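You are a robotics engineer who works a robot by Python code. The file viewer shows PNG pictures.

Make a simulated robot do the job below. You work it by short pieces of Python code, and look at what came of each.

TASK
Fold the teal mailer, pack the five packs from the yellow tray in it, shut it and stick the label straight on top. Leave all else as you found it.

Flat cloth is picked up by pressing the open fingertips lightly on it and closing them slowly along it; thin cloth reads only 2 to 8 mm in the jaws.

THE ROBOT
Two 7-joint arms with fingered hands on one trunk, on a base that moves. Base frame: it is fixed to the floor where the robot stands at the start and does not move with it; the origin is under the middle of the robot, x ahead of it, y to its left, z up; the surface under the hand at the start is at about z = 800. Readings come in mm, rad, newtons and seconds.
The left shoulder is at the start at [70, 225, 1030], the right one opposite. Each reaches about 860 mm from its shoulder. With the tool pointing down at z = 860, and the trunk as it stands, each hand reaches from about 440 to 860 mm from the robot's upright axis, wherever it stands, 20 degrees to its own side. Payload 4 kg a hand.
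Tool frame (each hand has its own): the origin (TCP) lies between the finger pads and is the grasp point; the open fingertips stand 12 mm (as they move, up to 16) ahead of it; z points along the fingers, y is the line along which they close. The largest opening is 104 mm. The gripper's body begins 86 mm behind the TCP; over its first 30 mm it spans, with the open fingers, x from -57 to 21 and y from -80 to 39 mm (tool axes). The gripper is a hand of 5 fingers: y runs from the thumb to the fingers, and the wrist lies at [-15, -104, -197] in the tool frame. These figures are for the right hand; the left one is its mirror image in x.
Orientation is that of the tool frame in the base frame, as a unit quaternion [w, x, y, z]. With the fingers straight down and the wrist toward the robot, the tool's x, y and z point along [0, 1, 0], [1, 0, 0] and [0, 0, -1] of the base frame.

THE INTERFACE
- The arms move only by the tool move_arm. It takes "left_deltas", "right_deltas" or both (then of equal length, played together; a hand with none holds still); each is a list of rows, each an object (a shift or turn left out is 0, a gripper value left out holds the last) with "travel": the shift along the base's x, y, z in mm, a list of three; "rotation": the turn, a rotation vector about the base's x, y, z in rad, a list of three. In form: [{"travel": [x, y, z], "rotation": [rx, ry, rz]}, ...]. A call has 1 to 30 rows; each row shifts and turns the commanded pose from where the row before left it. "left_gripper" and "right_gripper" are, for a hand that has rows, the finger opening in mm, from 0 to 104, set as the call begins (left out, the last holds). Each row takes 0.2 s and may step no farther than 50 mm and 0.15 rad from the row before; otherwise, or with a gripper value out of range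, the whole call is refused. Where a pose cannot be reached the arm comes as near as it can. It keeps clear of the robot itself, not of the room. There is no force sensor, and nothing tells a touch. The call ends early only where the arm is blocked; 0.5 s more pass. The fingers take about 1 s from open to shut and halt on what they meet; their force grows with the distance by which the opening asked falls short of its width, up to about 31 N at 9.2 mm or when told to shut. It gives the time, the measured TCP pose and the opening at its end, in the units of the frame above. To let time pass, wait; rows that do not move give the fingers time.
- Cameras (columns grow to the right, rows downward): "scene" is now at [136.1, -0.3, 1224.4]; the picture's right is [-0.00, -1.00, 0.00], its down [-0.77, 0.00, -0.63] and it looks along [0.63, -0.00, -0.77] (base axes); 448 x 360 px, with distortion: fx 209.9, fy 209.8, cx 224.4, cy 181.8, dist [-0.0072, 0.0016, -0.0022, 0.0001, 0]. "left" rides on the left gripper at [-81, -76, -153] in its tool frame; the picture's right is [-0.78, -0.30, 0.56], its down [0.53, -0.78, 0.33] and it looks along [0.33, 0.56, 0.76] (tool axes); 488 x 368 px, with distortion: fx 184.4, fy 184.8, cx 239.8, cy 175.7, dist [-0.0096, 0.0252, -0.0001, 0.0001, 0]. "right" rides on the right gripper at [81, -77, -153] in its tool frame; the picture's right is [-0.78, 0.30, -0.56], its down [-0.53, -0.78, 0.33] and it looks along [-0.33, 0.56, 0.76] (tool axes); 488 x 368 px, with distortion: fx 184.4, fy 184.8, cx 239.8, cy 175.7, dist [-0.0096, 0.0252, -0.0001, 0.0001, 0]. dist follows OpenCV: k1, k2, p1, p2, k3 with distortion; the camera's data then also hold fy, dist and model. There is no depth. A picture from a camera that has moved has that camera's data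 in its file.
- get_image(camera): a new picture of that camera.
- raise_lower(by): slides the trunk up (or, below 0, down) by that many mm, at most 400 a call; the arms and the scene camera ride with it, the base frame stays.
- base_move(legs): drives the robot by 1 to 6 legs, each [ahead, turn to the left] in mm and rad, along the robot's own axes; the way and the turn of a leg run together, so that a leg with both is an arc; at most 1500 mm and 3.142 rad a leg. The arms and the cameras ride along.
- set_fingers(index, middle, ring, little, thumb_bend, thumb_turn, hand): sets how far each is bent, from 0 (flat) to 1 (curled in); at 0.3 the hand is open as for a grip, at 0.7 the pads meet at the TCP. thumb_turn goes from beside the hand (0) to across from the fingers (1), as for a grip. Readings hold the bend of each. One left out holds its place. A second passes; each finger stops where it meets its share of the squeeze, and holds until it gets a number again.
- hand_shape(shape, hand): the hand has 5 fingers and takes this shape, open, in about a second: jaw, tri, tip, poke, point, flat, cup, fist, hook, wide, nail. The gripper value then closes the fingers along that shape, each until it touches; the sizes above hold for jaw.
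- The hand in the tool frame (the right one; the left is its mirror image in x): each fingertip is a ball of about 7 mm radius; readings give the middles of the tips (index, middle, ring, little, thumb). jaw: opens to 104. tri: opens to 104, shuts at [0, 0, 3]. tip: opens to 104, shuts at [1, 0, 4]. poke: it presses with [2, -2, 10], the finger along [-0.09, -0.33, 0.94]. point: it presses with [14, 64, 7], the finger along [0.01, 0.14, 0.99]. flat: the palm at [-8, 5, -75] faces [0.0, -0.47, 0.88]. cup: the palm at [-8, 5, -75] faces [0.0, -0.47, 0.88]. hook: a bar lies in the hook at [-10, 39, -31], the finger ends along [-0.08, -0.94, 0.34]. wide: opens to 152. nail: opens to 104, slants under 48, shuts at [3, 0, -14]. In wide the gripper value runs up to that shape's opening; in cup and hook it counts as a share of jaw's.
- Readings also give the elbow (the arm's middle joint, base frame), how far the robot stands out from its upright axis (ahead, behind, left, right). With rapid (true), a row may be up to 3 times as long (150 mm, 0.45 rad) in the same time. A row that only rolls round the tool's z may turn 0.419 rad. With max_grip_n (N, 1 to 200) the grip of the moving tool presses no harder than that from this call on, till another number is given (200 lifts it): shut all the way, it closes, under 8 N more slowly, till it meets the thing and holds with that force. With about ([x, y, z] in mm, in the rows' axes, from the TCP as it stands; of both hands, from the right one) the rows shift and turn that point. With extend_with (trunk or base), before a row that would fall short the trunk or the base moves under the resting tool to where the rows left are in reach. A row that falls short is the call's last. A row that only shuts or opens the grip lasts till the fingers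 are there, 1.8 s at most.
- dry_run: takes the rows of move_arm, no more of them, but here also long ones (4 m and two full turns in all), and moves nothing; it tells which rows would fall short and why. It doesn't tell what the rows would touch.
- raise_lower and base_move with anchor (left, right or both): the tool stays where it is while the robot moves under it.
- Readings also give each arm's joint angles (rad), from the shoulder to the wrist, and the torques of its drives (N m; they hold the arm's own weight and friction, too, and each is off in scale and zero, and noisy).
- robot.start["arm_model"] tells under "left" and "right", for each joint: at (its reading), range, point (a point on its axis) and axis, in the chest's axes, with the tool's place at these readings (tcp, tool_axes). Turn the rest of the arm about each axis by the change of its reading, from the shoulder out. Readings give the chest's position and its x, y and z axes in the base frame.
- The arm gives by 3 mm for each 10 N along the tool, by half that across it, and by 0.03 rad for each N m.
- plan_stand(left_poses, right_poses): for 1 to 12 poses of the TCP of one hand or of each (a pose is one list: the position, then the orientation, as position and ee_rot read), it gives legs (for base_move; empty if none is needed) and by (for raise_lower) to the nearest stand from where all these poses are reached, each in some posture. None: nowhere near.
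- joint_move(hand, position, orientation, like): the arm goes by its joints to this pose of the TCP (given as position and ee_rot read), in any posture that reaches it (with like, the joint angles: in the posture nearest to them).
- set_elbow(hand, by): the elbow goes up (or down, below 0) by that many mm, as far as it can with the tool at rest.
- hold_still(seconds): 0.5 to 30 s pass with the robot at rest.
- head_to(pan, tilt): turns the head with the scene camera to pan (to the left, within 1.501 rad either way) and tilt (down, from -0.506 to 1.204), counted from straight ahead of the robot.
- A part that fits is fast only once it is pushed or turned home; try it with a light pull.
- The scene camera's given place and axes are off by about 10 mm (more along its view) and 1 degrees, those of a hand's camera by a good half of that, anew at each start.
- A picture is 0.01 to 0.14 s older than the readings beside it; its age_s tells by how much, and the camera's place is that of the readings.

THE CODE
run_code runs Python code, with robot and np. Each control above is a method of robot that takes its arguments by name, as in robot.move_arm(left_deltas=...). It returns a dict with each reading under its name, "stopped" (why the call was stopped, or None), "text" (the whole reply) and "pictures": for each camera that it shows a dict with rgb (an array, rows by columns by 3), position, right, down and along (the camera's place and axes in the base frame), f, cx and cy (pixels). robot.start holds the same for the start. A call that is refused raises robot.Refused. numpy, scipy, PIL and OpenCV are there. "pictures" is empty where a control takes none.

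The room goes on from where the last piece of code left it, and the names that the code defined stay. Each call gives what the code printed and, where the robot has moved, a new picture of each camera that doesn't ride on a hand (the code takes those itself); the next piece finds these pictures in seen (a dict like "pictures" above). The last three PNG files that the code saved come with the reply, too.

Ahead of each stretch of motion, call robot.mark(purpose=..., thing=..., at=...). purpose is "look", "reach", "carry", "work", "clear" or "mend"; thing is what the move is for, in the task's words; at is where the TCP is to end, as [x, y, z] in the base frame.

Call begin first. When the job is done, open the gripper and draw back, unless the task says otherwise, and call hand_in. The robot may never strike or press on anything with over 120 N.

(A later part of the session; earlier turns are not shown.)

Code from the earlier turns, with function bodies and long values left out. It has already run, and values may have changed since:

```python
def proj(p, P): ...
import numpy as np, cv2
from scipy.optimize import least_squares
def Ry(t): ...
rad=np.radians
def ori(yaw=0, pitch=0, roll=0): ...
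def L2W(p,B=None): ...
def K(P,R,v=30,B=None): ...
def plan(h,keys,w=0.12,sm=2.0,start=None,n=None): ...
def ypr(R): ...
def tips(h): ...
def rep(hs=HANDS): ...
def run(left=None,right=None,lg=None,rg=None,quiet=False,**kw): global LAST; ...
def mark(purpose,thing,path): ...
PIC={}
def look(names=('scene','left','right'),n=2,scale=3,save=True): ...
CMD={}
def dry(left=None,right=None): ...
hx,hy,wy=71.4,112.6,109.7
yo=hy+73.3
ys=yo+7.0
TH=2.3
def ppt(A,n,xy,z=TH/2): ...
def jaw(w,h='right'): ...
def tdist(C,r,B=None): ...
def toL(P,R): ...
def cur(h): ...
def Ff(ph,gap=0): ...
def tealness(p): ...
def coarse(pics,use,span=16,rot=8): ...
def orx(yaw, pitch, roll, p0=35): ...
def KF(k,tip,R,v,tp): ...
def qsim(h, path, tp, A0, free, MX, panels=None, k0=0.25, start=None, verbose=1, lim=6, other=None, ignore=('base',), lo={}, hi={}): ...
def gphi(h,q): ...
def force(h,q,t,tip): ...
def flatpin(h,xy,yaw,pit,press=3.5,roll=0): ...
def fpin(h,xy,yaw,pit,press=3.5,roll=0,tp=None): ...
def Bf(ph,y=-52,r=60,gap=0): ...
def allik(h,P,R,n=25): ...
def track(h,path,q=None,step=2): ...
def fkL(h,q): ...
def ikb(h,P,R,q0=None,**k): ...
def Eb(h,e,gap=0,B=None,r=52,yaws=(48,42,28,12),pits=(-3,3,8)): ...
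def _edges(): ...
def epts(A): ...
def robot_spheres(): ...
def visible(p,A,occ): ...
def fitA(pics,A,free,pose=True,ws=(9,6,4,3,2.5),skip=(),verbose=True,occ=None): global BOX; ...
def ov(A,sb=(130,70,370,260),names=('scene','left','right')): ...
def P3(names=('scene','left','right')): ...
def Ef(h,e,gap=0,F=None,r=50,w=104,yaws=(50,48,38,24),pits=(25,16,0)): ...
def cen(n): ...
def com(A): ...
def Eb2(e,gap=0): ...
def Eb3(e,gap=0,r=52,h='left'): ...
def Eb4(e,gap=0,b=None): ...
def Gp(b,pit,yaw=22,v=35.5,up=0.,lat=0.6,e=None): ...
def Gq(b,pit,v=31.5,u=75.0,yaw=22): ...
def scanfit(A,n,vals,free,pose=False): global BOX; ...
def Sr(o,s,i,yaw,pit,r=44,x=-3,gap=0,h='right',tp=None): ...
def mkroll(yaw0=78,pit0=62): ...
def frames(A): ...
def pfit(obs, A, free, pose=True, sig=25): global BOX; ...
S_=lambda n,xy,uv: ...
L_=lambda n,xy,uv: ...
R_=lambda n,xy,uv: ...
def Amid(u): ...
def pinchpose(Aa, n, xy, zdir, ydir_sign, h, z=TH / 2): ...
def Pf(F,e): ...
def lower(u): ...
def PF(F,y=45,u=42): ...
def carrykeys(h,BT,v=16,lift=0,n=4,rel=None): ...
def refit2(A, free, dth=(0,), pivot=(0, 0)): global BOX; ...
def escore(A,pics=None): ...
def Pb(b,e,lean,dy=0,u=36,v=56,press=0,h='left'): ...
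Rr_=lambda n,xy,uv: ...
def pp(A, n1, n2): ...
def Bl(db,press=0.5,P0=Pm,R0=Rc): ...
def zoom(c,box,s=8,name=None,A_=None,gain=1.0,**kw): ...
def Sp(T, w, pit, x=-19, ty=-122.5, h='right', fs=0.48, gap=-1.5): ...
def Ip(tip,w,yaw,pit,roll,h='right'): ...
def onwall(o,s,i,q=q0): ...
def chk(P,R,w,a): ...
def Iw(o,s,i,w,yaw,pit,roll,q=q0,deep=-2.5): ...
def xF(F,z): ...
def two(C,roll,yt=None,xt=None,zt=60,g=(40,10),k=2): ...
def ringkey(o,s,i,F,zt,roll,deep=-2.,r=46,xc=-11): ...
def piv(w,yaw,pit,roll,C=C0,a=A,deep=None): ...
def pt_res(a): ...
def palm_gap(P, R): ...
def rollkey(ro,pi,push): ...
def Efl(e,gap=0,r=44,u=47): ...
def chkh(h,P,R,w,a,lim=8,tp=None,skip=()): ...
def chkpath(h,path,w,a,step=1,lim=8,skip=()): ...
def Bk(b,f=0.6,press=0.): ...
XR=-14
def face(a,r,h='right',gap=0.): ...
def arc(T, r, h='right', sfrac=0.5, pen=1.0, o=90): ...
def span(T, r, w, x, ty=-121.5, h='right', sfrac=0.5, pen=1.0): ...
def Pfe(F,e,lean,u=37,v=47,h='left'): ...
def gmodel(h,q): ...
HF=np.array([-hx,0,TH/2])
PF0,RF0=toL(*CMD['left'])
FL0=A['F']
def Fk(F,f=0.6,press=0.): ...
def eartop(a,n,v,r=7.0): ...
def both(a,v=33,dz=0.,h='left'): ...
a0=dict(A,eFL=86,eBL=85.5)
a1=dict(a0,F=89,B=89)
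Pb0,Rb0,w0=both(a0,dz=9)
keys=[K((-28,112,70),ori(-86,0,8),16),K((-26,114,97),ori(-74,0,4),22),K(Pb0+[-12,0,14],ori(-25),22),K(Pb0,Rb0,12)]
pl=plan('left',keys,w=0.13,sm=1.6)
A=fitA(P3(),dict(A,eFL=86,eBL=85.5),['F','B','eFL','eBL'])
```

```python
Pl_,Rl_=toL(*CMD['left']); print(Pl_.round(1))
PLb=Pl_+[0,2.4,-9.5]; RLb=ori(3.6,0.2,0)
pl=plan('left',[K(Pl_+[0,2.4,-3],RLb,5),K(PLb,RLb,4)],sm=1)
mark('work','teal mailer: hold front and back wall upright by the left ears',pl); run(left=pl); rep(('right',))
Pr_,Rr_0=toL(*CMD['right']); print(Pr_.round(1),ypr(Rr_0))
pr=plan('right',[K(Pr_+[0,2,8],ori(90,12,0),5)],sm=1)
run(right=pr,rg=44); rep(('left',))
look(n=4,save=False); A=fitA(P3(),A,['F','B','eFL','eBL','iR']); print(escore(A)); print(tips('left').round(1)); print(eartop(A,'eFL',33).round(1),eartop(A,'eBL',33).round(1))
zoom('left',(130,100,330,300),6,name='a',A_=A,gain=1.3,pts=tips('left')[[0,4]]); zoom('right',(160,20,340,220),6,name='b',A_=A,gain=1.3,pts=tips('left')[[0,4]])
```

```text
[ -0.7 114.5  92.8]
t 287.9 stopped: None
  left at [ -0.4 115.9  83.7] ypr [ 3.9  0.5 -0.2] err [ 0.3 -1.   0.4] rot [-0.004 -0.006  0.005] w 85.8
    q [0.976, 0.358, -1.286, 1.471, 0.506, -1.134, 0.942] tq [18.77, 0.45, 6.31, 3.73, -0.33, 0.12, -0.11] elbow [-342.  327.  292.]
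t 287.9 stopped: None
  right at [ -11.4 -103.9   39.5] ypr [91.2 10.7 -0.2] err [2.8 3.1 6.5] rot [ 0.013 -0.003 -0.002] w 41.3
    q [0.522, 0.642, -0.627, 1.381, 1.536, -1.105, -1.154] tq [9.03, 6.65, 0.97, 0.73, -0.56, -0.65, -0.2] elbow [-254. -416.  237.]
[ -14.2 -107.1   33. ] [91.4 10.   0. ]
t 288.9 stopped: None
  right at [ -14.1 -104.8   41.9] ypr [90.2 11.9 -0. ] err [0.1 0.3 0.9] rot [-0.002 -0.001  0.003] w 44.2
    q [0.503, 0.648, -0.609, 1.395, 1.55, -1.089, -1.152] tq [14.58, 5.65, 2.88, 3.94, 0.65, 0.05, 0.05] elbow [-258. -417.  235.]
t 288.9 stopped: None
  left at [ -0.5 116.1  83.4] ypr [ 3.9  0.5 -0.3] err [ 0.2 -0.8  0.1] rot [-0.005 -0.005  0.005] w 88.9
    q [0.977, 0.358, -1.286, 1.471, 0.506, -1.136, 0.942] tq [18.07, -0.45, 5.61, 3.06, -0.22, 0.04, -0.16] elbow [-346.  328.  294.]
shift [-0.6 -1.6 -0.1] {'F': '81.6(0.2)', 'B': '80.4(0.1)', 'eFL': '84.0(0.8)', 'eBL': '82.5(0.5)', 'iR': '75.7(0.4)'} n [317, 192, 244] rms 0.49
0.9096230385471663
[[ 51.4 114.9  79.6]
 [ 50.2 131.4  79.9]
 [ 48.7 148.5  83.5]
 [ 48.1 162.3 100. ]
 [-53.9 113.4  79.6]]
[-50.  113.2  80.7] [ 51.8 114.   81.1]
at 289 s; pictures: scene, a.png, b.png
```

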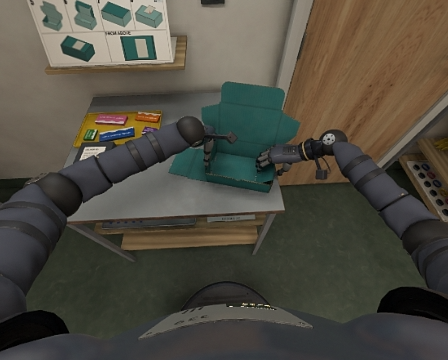

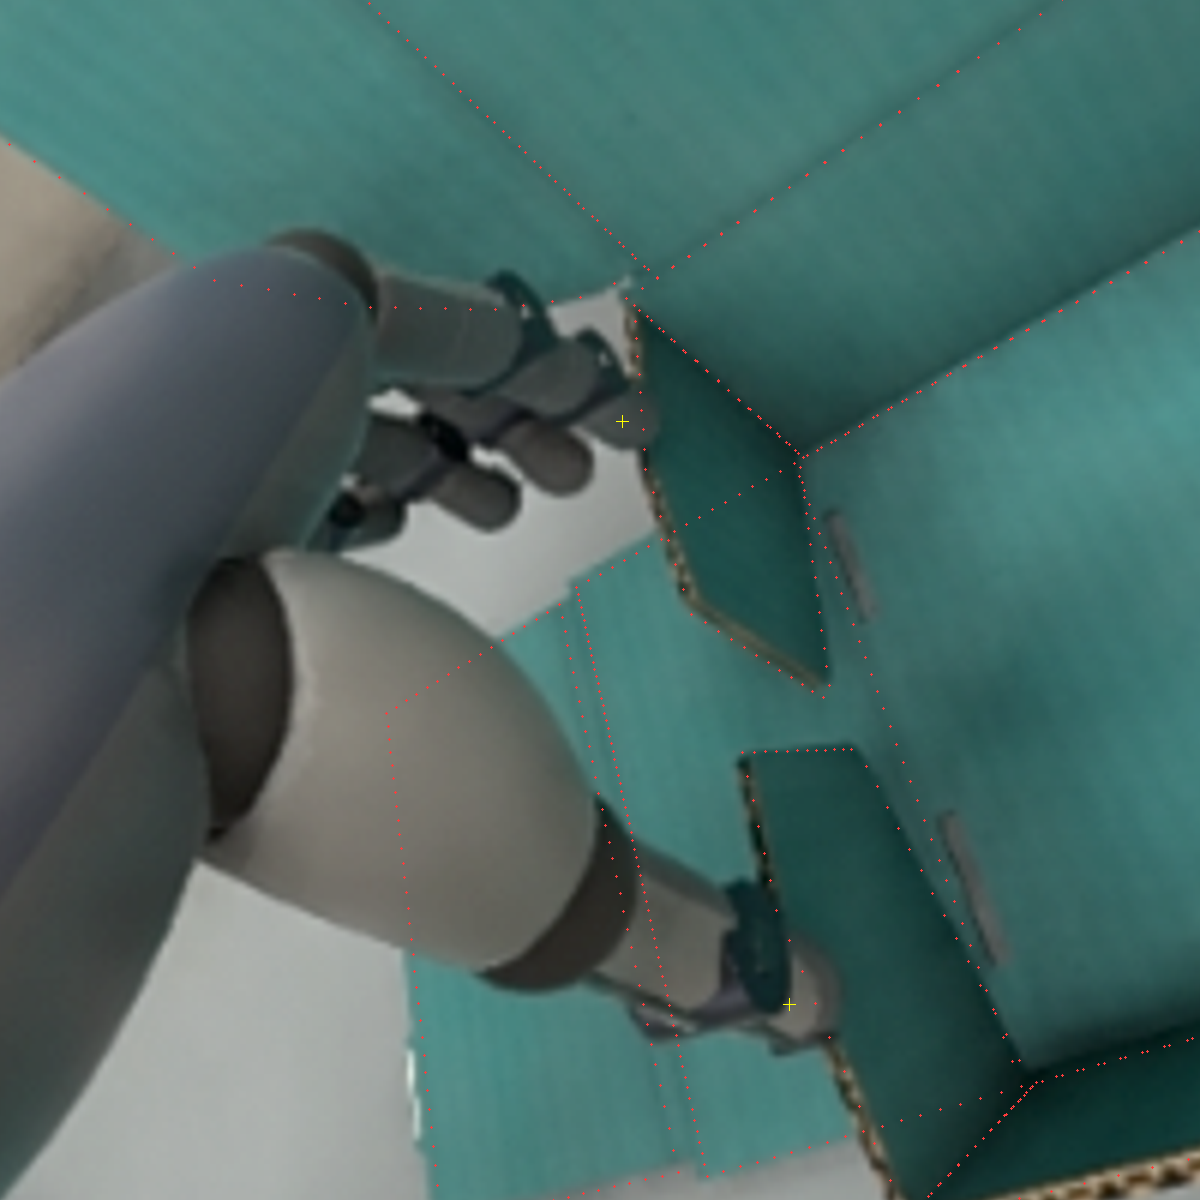

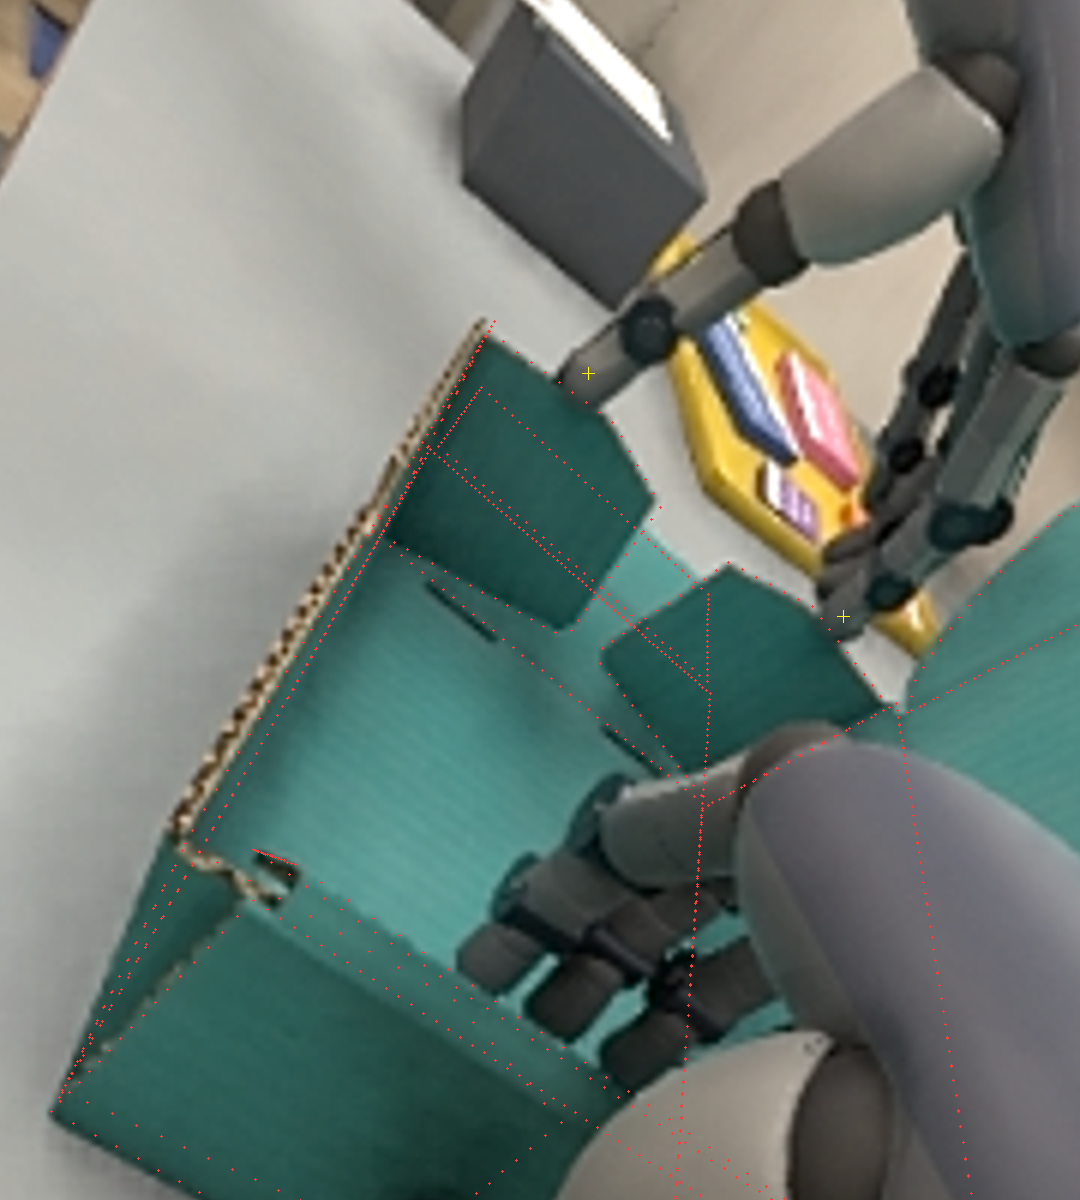

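```python
Pl_,Rl_=toL(*CMD['left'])
run(left=[K(Pl_+[0,0,-1.5],ori(3.6,-0.8,0))[:2]],quiet=True)
pl=plan('left',[K(Pl_+[0,0,-5.0],ori(4.4,-0.8,0),1.8)],sm=1)
run(left=pl,lg=66,max_grip_n=6); rep(('right',))
look(n=4,save=False); A=fitA(P3(),dict(A,F=86,B=86),['F','B','eFL','eBL','iR']); print(escore(A)); print(tips('left').round(1)); print(eartop(A,'eFL',33).round(1),eartop(A,'eBL',33).round(1))
zoom('left',(130,100,330,300),6,name='a',A_=A,gain=1.3,pts=tips('left')[[0,4]]); zoom('right',(160,20,340,220),6,name='b',A_=A,gain=1.3,pts=tips('left')[[0,4]])
```

```text
t 290.8 stopped: None
  left at [  1.3 116.7  82.1] ypr [ 4.1 -0.4 -0.2] err [ 1.6 -1.8  3.8] rot [-0.002 -0.007 -0.006] w 73.0
    q [0.979, 0.349, -1.285, 1.452, 0.52, -1.14, 0.932] tq [15.18, -0.06, 4.02, 2.3, -0.17, -0.02, -0.11] elbow [-338.  323.  291.]
t 290.8 stopped: None
  right at [ -13.7 -103.2   42.1] ypr [90.2 11.9 -0. ] err [-0.2  0.3  1.1] rot [-0.002 -0.001  0.003] w 37.5
    q [0.503, 0.648, -0.609, 1.395, 1.55, -1.089, -1.152] tq [14.46, 5.47, 3.17, 4.65, 0.74, 0.24, 0.01] elbow [-255. -415.  238.]
shift [-0.4  0.8 -0.1] {'F': '92.1(0.2)', 'B': '90.4(0.1)', 'eFL': '83.3(0.6)', 'eBL': '84.7(0.6)', 'iR': '84.6(0.7)'} n [307, 183, 226] rms 0.46
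0.8790492304279792
[[ 41.2 113.2  78.2]
 [ 43.7 130.5  78.1]
 [ 40.7 145.8  81.7]
 [ 41.5 161.1  95.2]
 [-38.6 113.1  78.9]]
[-35.9 113.5  75.4] [ 38.  112.8  76.4]
at 291 s; pictures: scene, a.png, b.png
```

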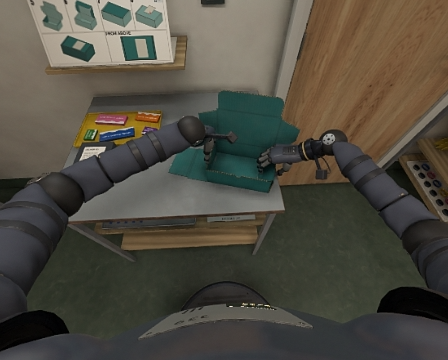

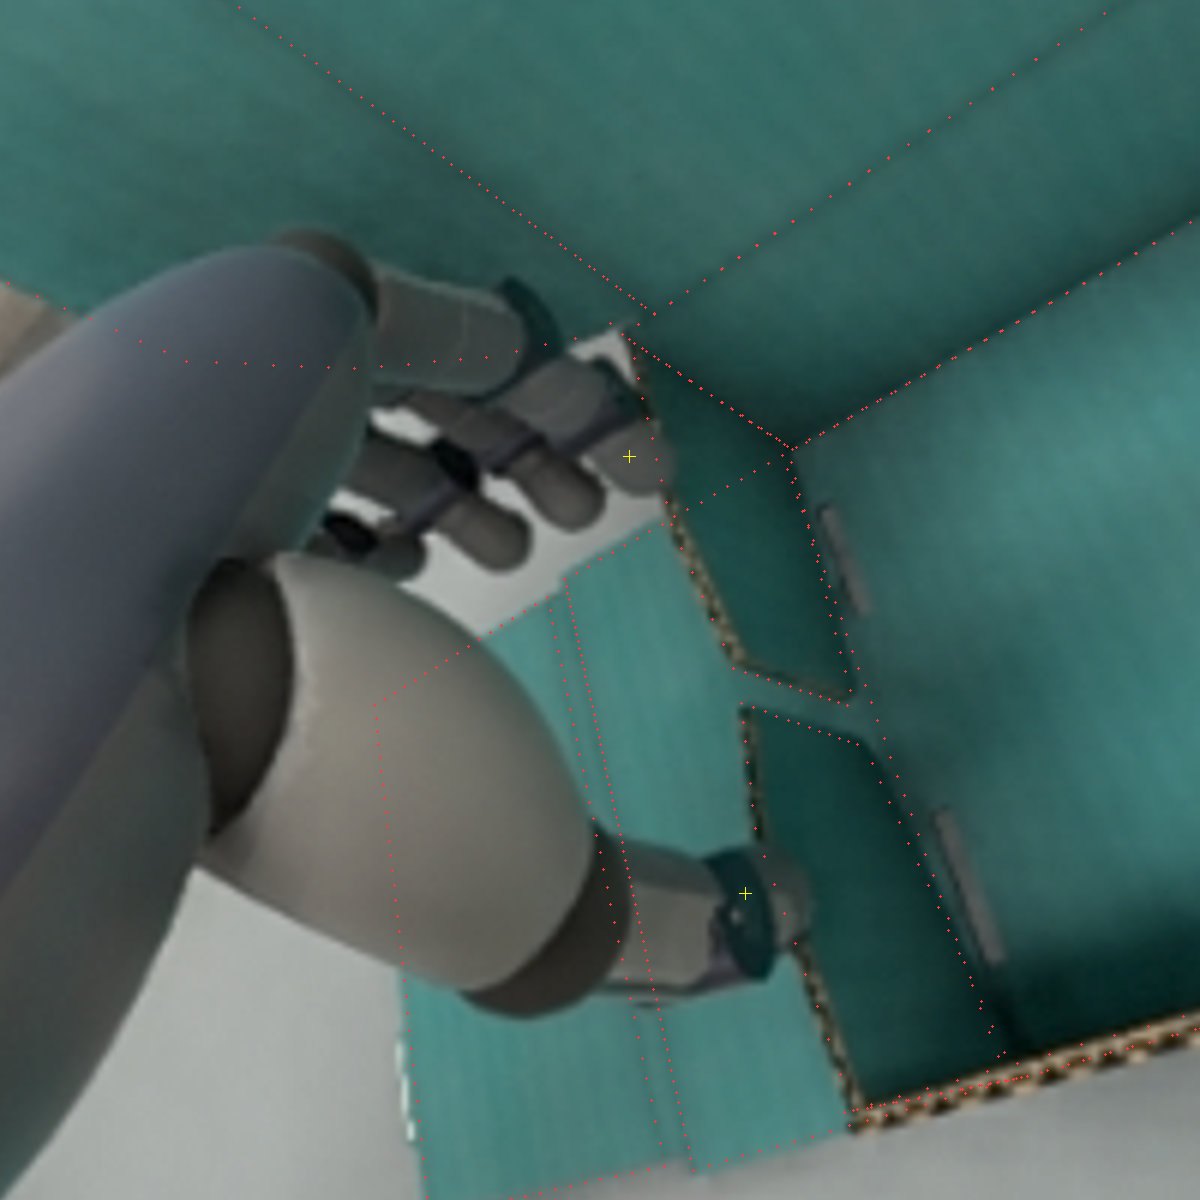

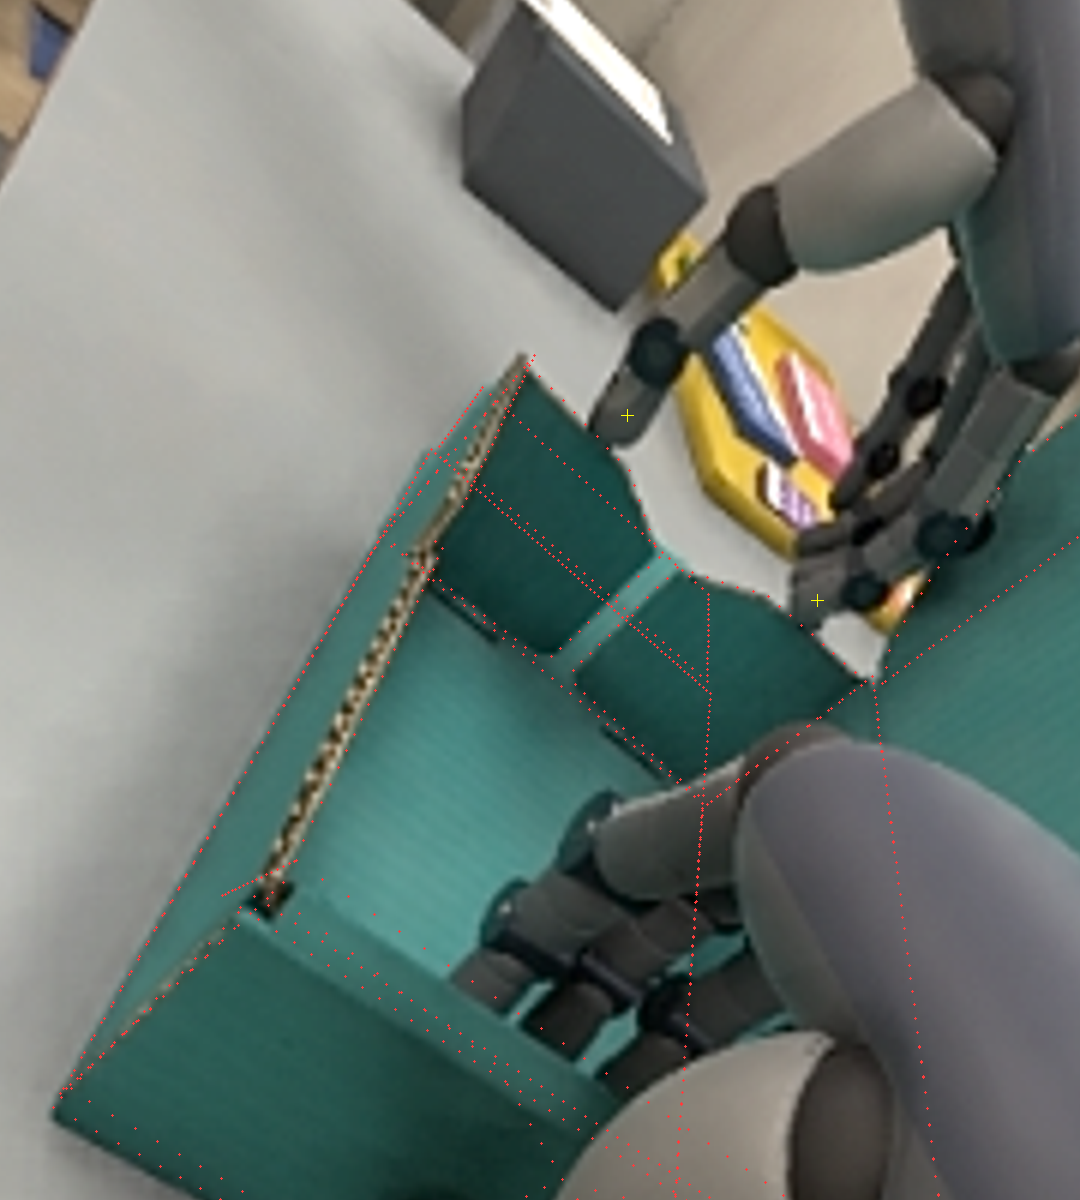

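```python
print(tips('right').round(1), toL(*CMD['right'])[0].round(1))
keys=[K((XR,-107,37),ori(90,12,0),6),K((XR,-110,31),ori(90,10,0),6)]
pr=plan('right',keys,w=0.125,sm=1)
mark('work','teal mailer: press the right inner wall out against the ears',pr)
run(right=pr,rg=0,max_grip_n=16); rep(('left',))
look(n=4,save=False); A=fitA(P3(),dict(A,oR=90,sR=80,iR=98),['F','B','oR']); print(escore(A),tips('right').round(1)); zoom('left',(330,0,488,220),6,name='a',A_=A,gain=1.3); zoom('right',(150,110,300,260),8,name='b',gain=1.5); zoom('scene',(200,120,320,210),10)
```

```text
[[ -19.2  -73.6   44. ]
 [  -2.3  -73.3   44.9]
 [  14.3  -76.2   49.3]
 [  27.3  -76.5   60.1]
 [ -12.8 -122.4   35.1]] [ -13.  -104.3   41. ]
t 292.1 stopped: None
  right at [ -13.4 -110.7   33.8] ypr [90.1 10.  -0.2] err [ 0.6 -0.7  2.8] rot [ 0.001 -0.004  0.001] w 22.0
    q [0.503, 0.653, -0.623, 1.389, 1.524, -1.091, -1.143] tq [13.93, 3.59, 2.53, 5.04, 0.83, 0.54, 0.0] elbow [-255. -418.  238.]
t 292.1 stopped: None
  left at [ -0.2 115.4  81.5] ypr [ 4.1  0.  -0.2] err [-0.2 -2.4  3.2] rot [-0.002 -0.015 -0.006] w 64.9
    q [0.974, 0.351, -1.285, 1.456, 0.51, -1.134, 0.937] tq [15.75, 1.16, 4.71, 3.1, -0.17, -0.15, -0.12] elbow [-342.  324.  291.]
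shift [-1.1  0.7 -0.6] {'F': '92.7(0.2)', 'B': '91.2(0.1)', 'oR': '91.8(0.5)'} n [290, 168, 240] rms 0.49
0.8473079731428177 [[ -17.   -94.8   33.6]
 [  -0.2  -92.7   33.3]
 [  16.3  -91.3   37. ]
 [  30.9  -90.8   49.1]
 [ -11.6 -116.5   33.5]]
at 292 s; pictures: scene, a.png, b.png, scene.png
```

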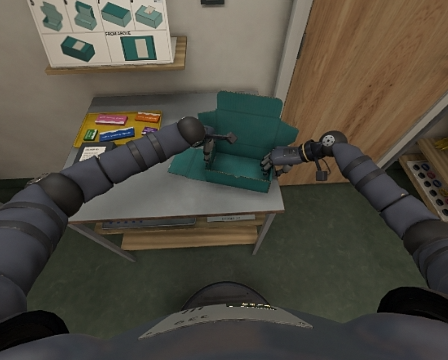

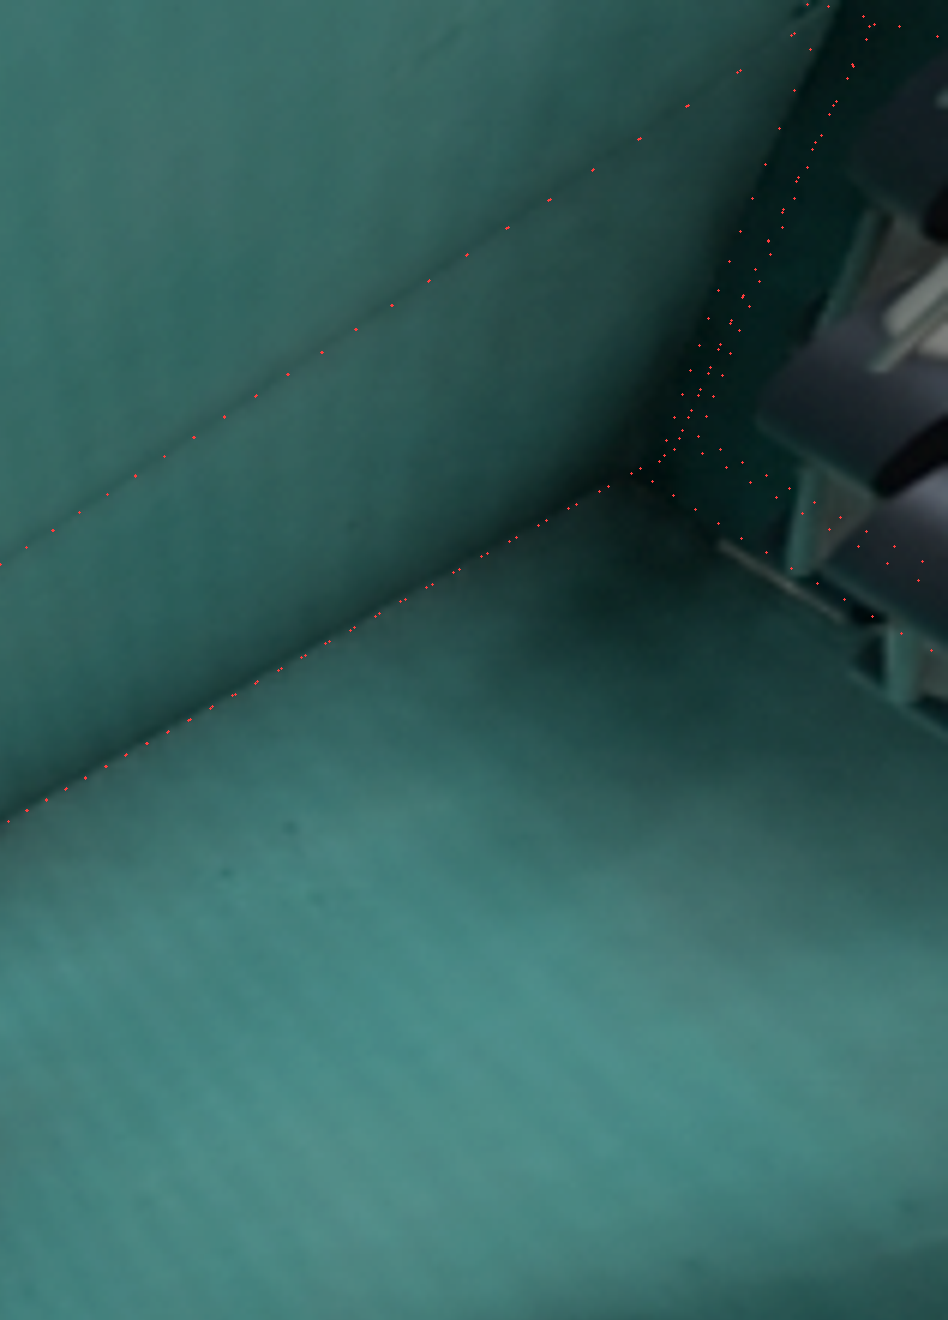

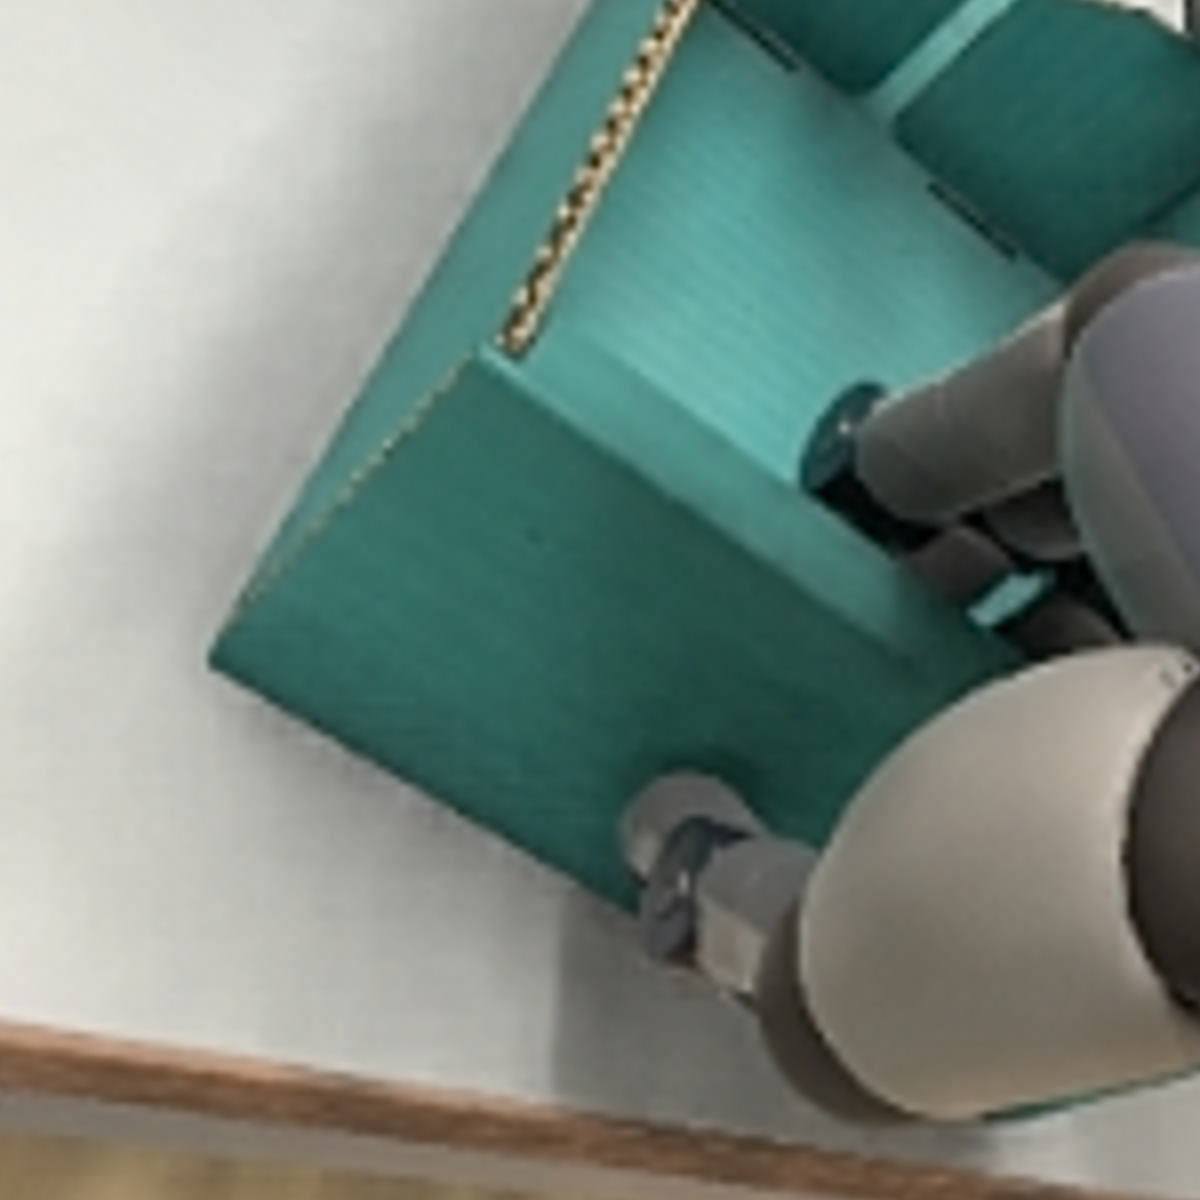

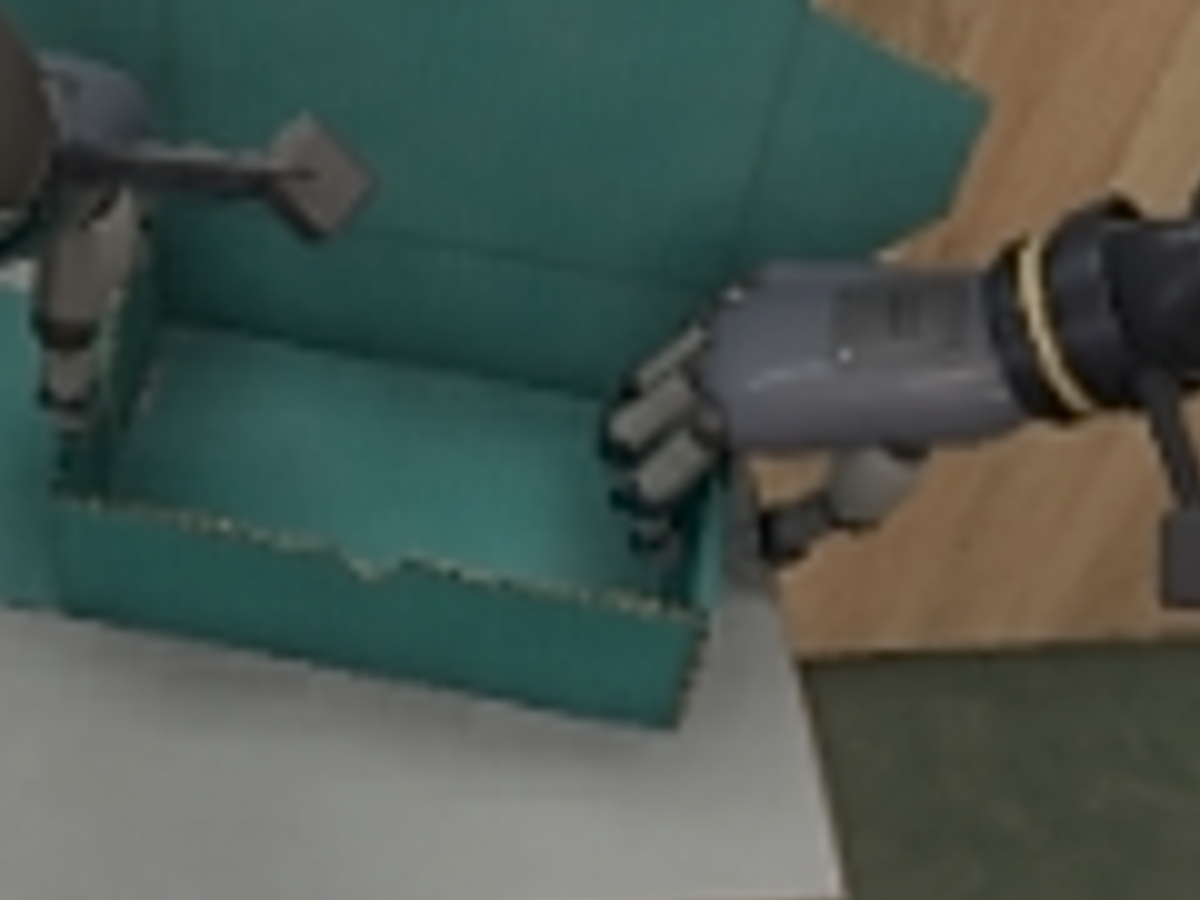

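```python
r=robot.get_image(camera='left'); print(list(r.keys())); print(r['text'][:900])
look(n=10,save=False)
zoom('left',(420,50,488,130),14,name='a',gain=3.2)
sl=[(x,y,z) for x in (23,52) for y,z in ((-104,2.3),(-109,2.3))]
zoom('left',(420,50,488,130),14,name='b',gain=3.2,pts=sl)
zoom('left',(300,0,488,368),3,name='c',gain=1.6)
```

```text
['stopped', 'text', 'taken', 'pictures']
taken
at 292 s; pictures: a.png, b.png, c.png
```

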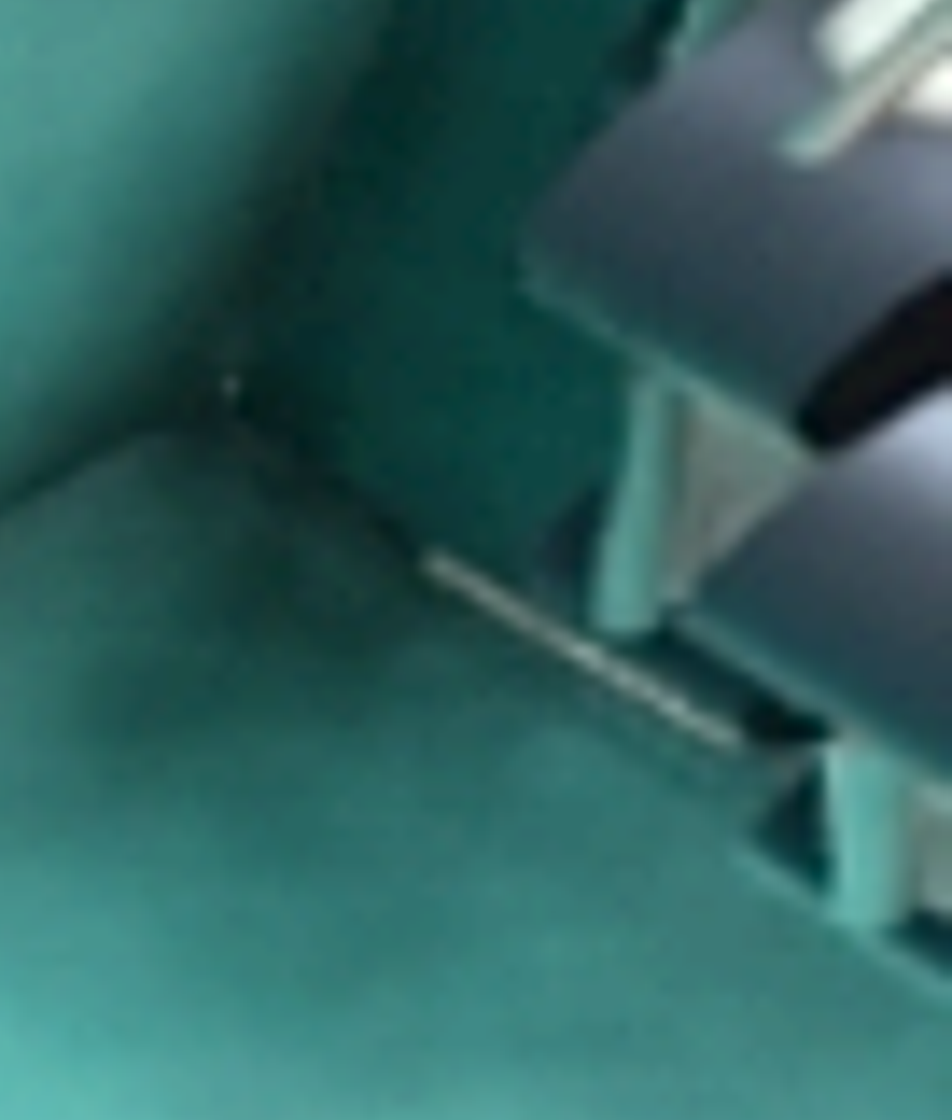

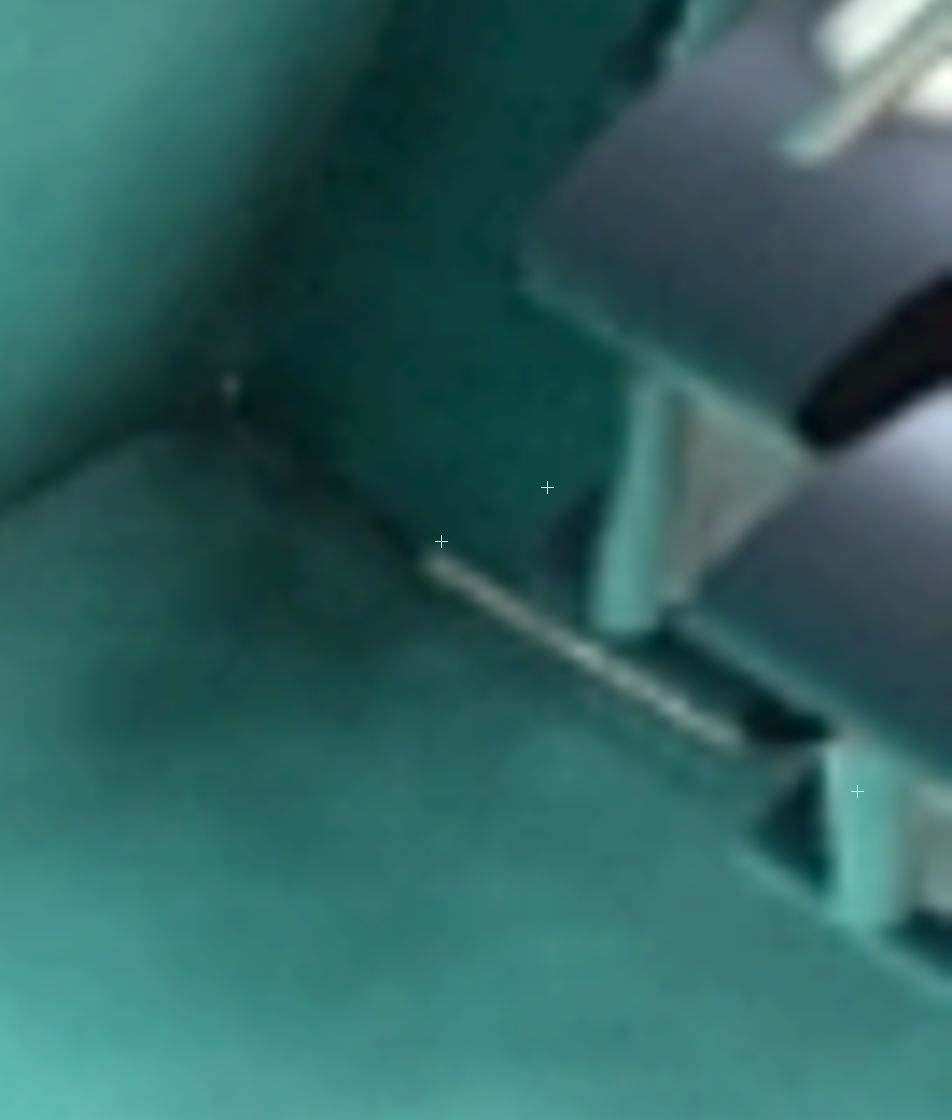

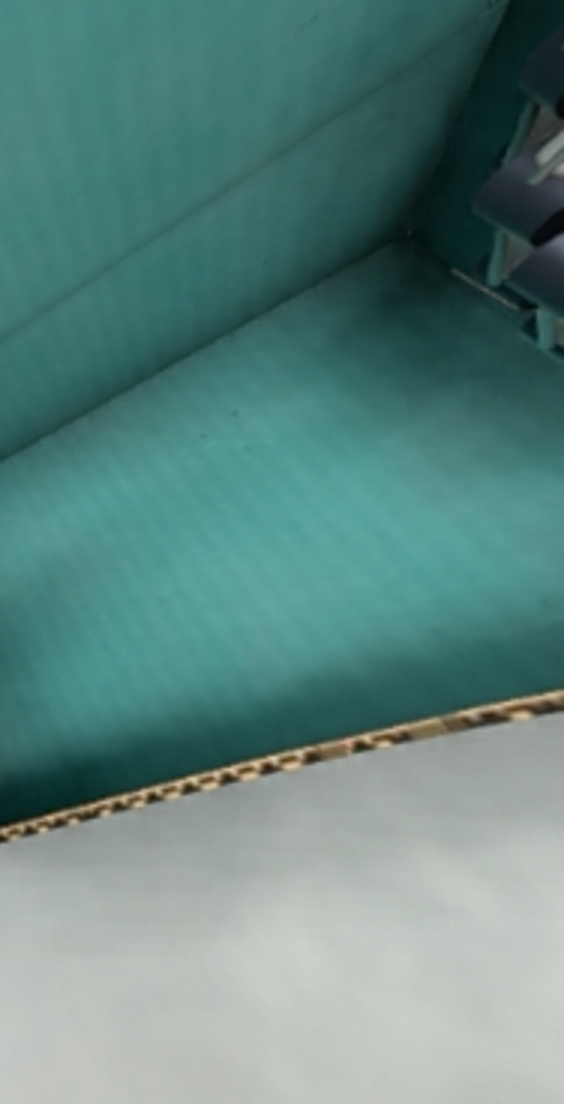

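```python
Pr_,Rr_0=toL(*CMD['right'])
run(right=[CMD['right']],rg=0,max_grip_n=200)
look(('left',),n=8,save=False); zoom('left',(420,50,488,130),10,name='a',gain=3.2)
piv_=Pr_+Rr_0@np.array([0,0,3.])
def shear(pit,dz): 
    R=ori(90,pit,0); return piv_-R@np.array([0,0,3.])+[0,0,dz],R
pr=plan('right',[K(*shear(0,-2),4),K(*shear(-12,-5),4)],w=0.1,sm=1.3)
chkpath('right',pr,8,dict(A,sR=85,iR=95,oR=90),skip=('iR','eFR','eBR')); dry(right=pr)
mark('work','teal mailer: press the right inner wall down into its slots',pr); run(right=pr); rep(('left',)); print(tips('right').round(1))
look(n=8,save=False); zoom('left',(420,50,488,130),10,name='b',gain=3.2); zoom('right',(150,90,300,240),8,name='c',gain=1.5)
```

```text
t 293.0 stopped: None
  right at [ -10.7 -111.9   33.8] ypr [90.8  9.8 -0.3] err [ 1.  -1.1  2.8] rot [-0.003 -0.005  0.003] w 14.9
    q [0.504, 0.654, -0.623, 1.389, 1.524, -1.093, -1.145] tq [14.26, 2.38, 2.39, 4.8, 1.02, 0.54, 0.01] elbow [-249. -421.  238.]
r 8 [90.5  7.6  0. ] [ -12. -111.   31.] idx [-18. -99.  28.] thumb [ -12. -122.   26.] ['oR~tip4 1']
r 8 [90.1  2.   0. ] [ -12. -110.   29.] idx [-18. -99.  26.] thumb [ -12. -122.   26.] ['oR~tip4 1']
r 8 [90. -4.  0.] [ -12. -110.   28.] idx [-18. -99.  23.] thumb [ -12. -122.   26.] ['oR~tip4 1']
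r 8 [90.  -9.6  0. ] [ -12. -110.   27.] idx [ -18. -100.   21.] thumb [ -12. -122.   26.] ['oR~tip4 1', 'sR~thenar 6']
r 8 [ 90. -12.  -0.] [ -12. -110.   26.] idx [ -18. -100.   20.] thumb [ -12. -122.   26.] ['oR~tip4 1', 'sR~thenar 4']
dry 5 rows: every row is in reach
t 294.4 stopped: None
  right at [ -10.5 -109.8   33.7] ypr [ 90.  -11.6  -0.2] err [ 1.3 -0.1  7.7] rot [ 0.007 -0.004 -0.   ] w 14.4
    q [0.682, 0.597, -0.827, 1.429, 1.168, -1.258, -0.777] tq [10.49, 1.47, 1.04, 1.52, 0.04, 0.64, -0.12] elbow [-213. -395.  256.]
t 294.4 stopped: None
  left at [ -0.4 115.9  80.3] ypr [ 4.7  0.  -0.2] err [-0.3 -1.2  2. ] rot [-0.002 -0.015 -0.006] w 65.8
    q [0.974, 0.351, -1.286, 1.454, 0.511, -1.134, 0.935] tq [16.64, 0.26, 4.68, 2.71, -0.07, -0.12, -0.16] elbow [-345.  318.  292.]
[[ -16.8  -98.7   29.6]
 [   0.9  -97.    29.9]
 [  16.2  -96.9   31.9]
 [  31.3  -92.8   43.6]
 [ -10.8 -115.8   33.6]]
at 294 s; pictures: scene, a.png, b.png, c.png
```

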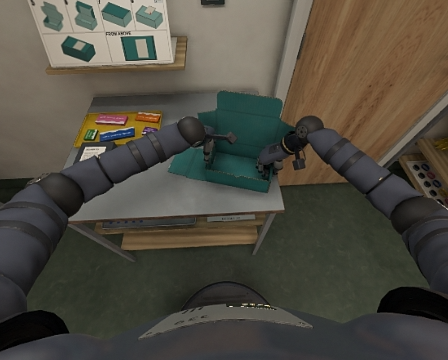

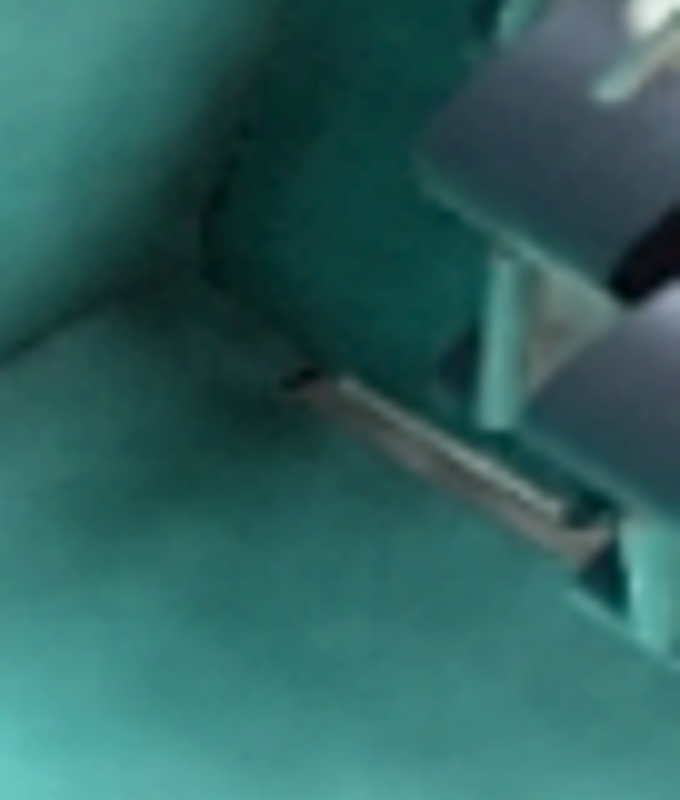

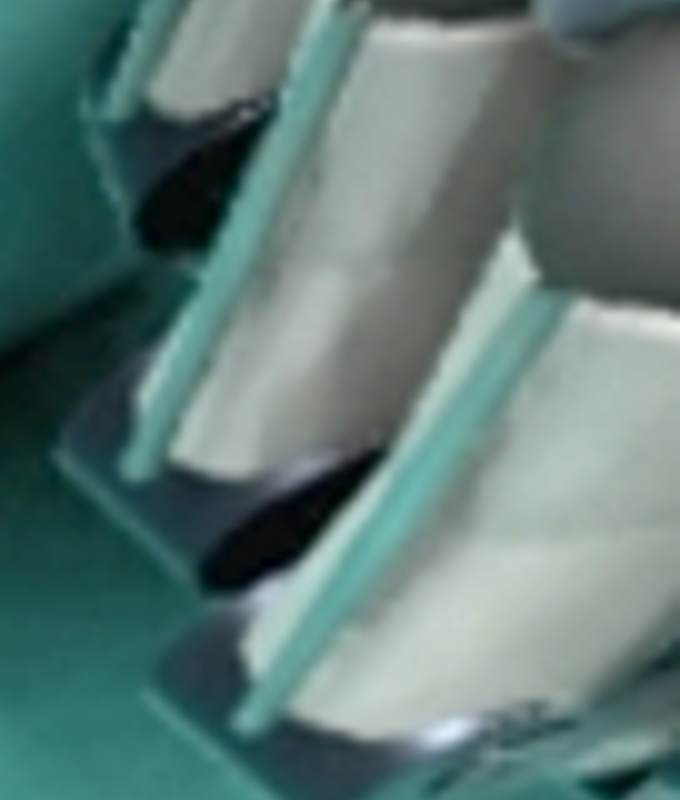

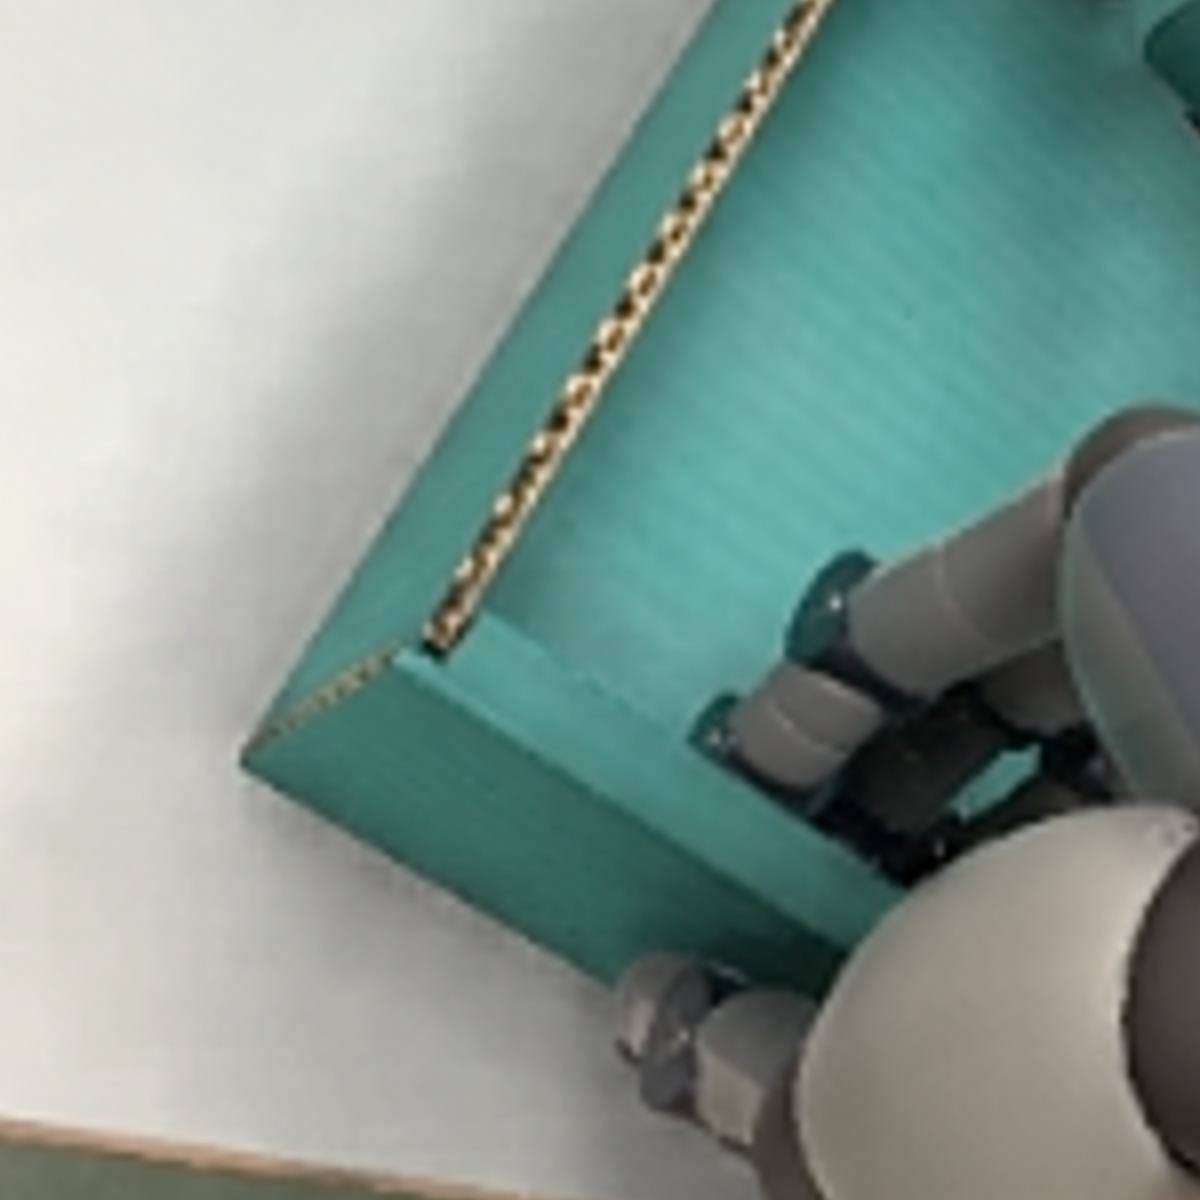

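```python
zoom('right',(185,150,235,195),22,name='a',gain=1.3)
A=fitA(P3(),dict(A,sR=90,iR=90),['F','B','oR']); print(escore(A))
p=PIC['right']
for s in (70,80,90,100):
    a=dict(A,sR=s,iR=180-s); print(s,[((proj(p,L2W(ppt(a,'sR',(x,-y),0)))[0]+0.5-[185,150])*22).round() if np.ndim(proj(p,L2W(ppt(a,'sR',(x,-y),0))))>1 else ((proj(p,L2W(ppt(a,'sR',(x,-y),0)))+0.5-[185,150])*22).round() for x,y in ((-69.3,yo),(-69.3,ys),(-55,yo),(-55,ys))])
zoom('scene',(240,140,300,200),16,name='b',gain=1.4)
```

```text
shift [ 0.9  1.1 -0.1] {'F': '93.2(0.2)', 'B': '91.3(0.1)', 'oR': '91.2(0.4)'} n [280, 163, 243] rms 0.52
0.8500949324779206
70 [array([415., 476.]), array([533., 301.]), array([765., 707.]), array([877., 536.])]
80 [array([418., 471.]), array([529., 297.]), array([768., 702.]), array([870., 531.])]
90 [array([421., 466.]), array([520., 299.]), array([771., 697.]), array([859., 530.])]
100 [array([424., 462.]), array([509., 305.]), array([773., 692.]), array([846., 535.])]
at 294 s; pictures: a.png, b.png
```

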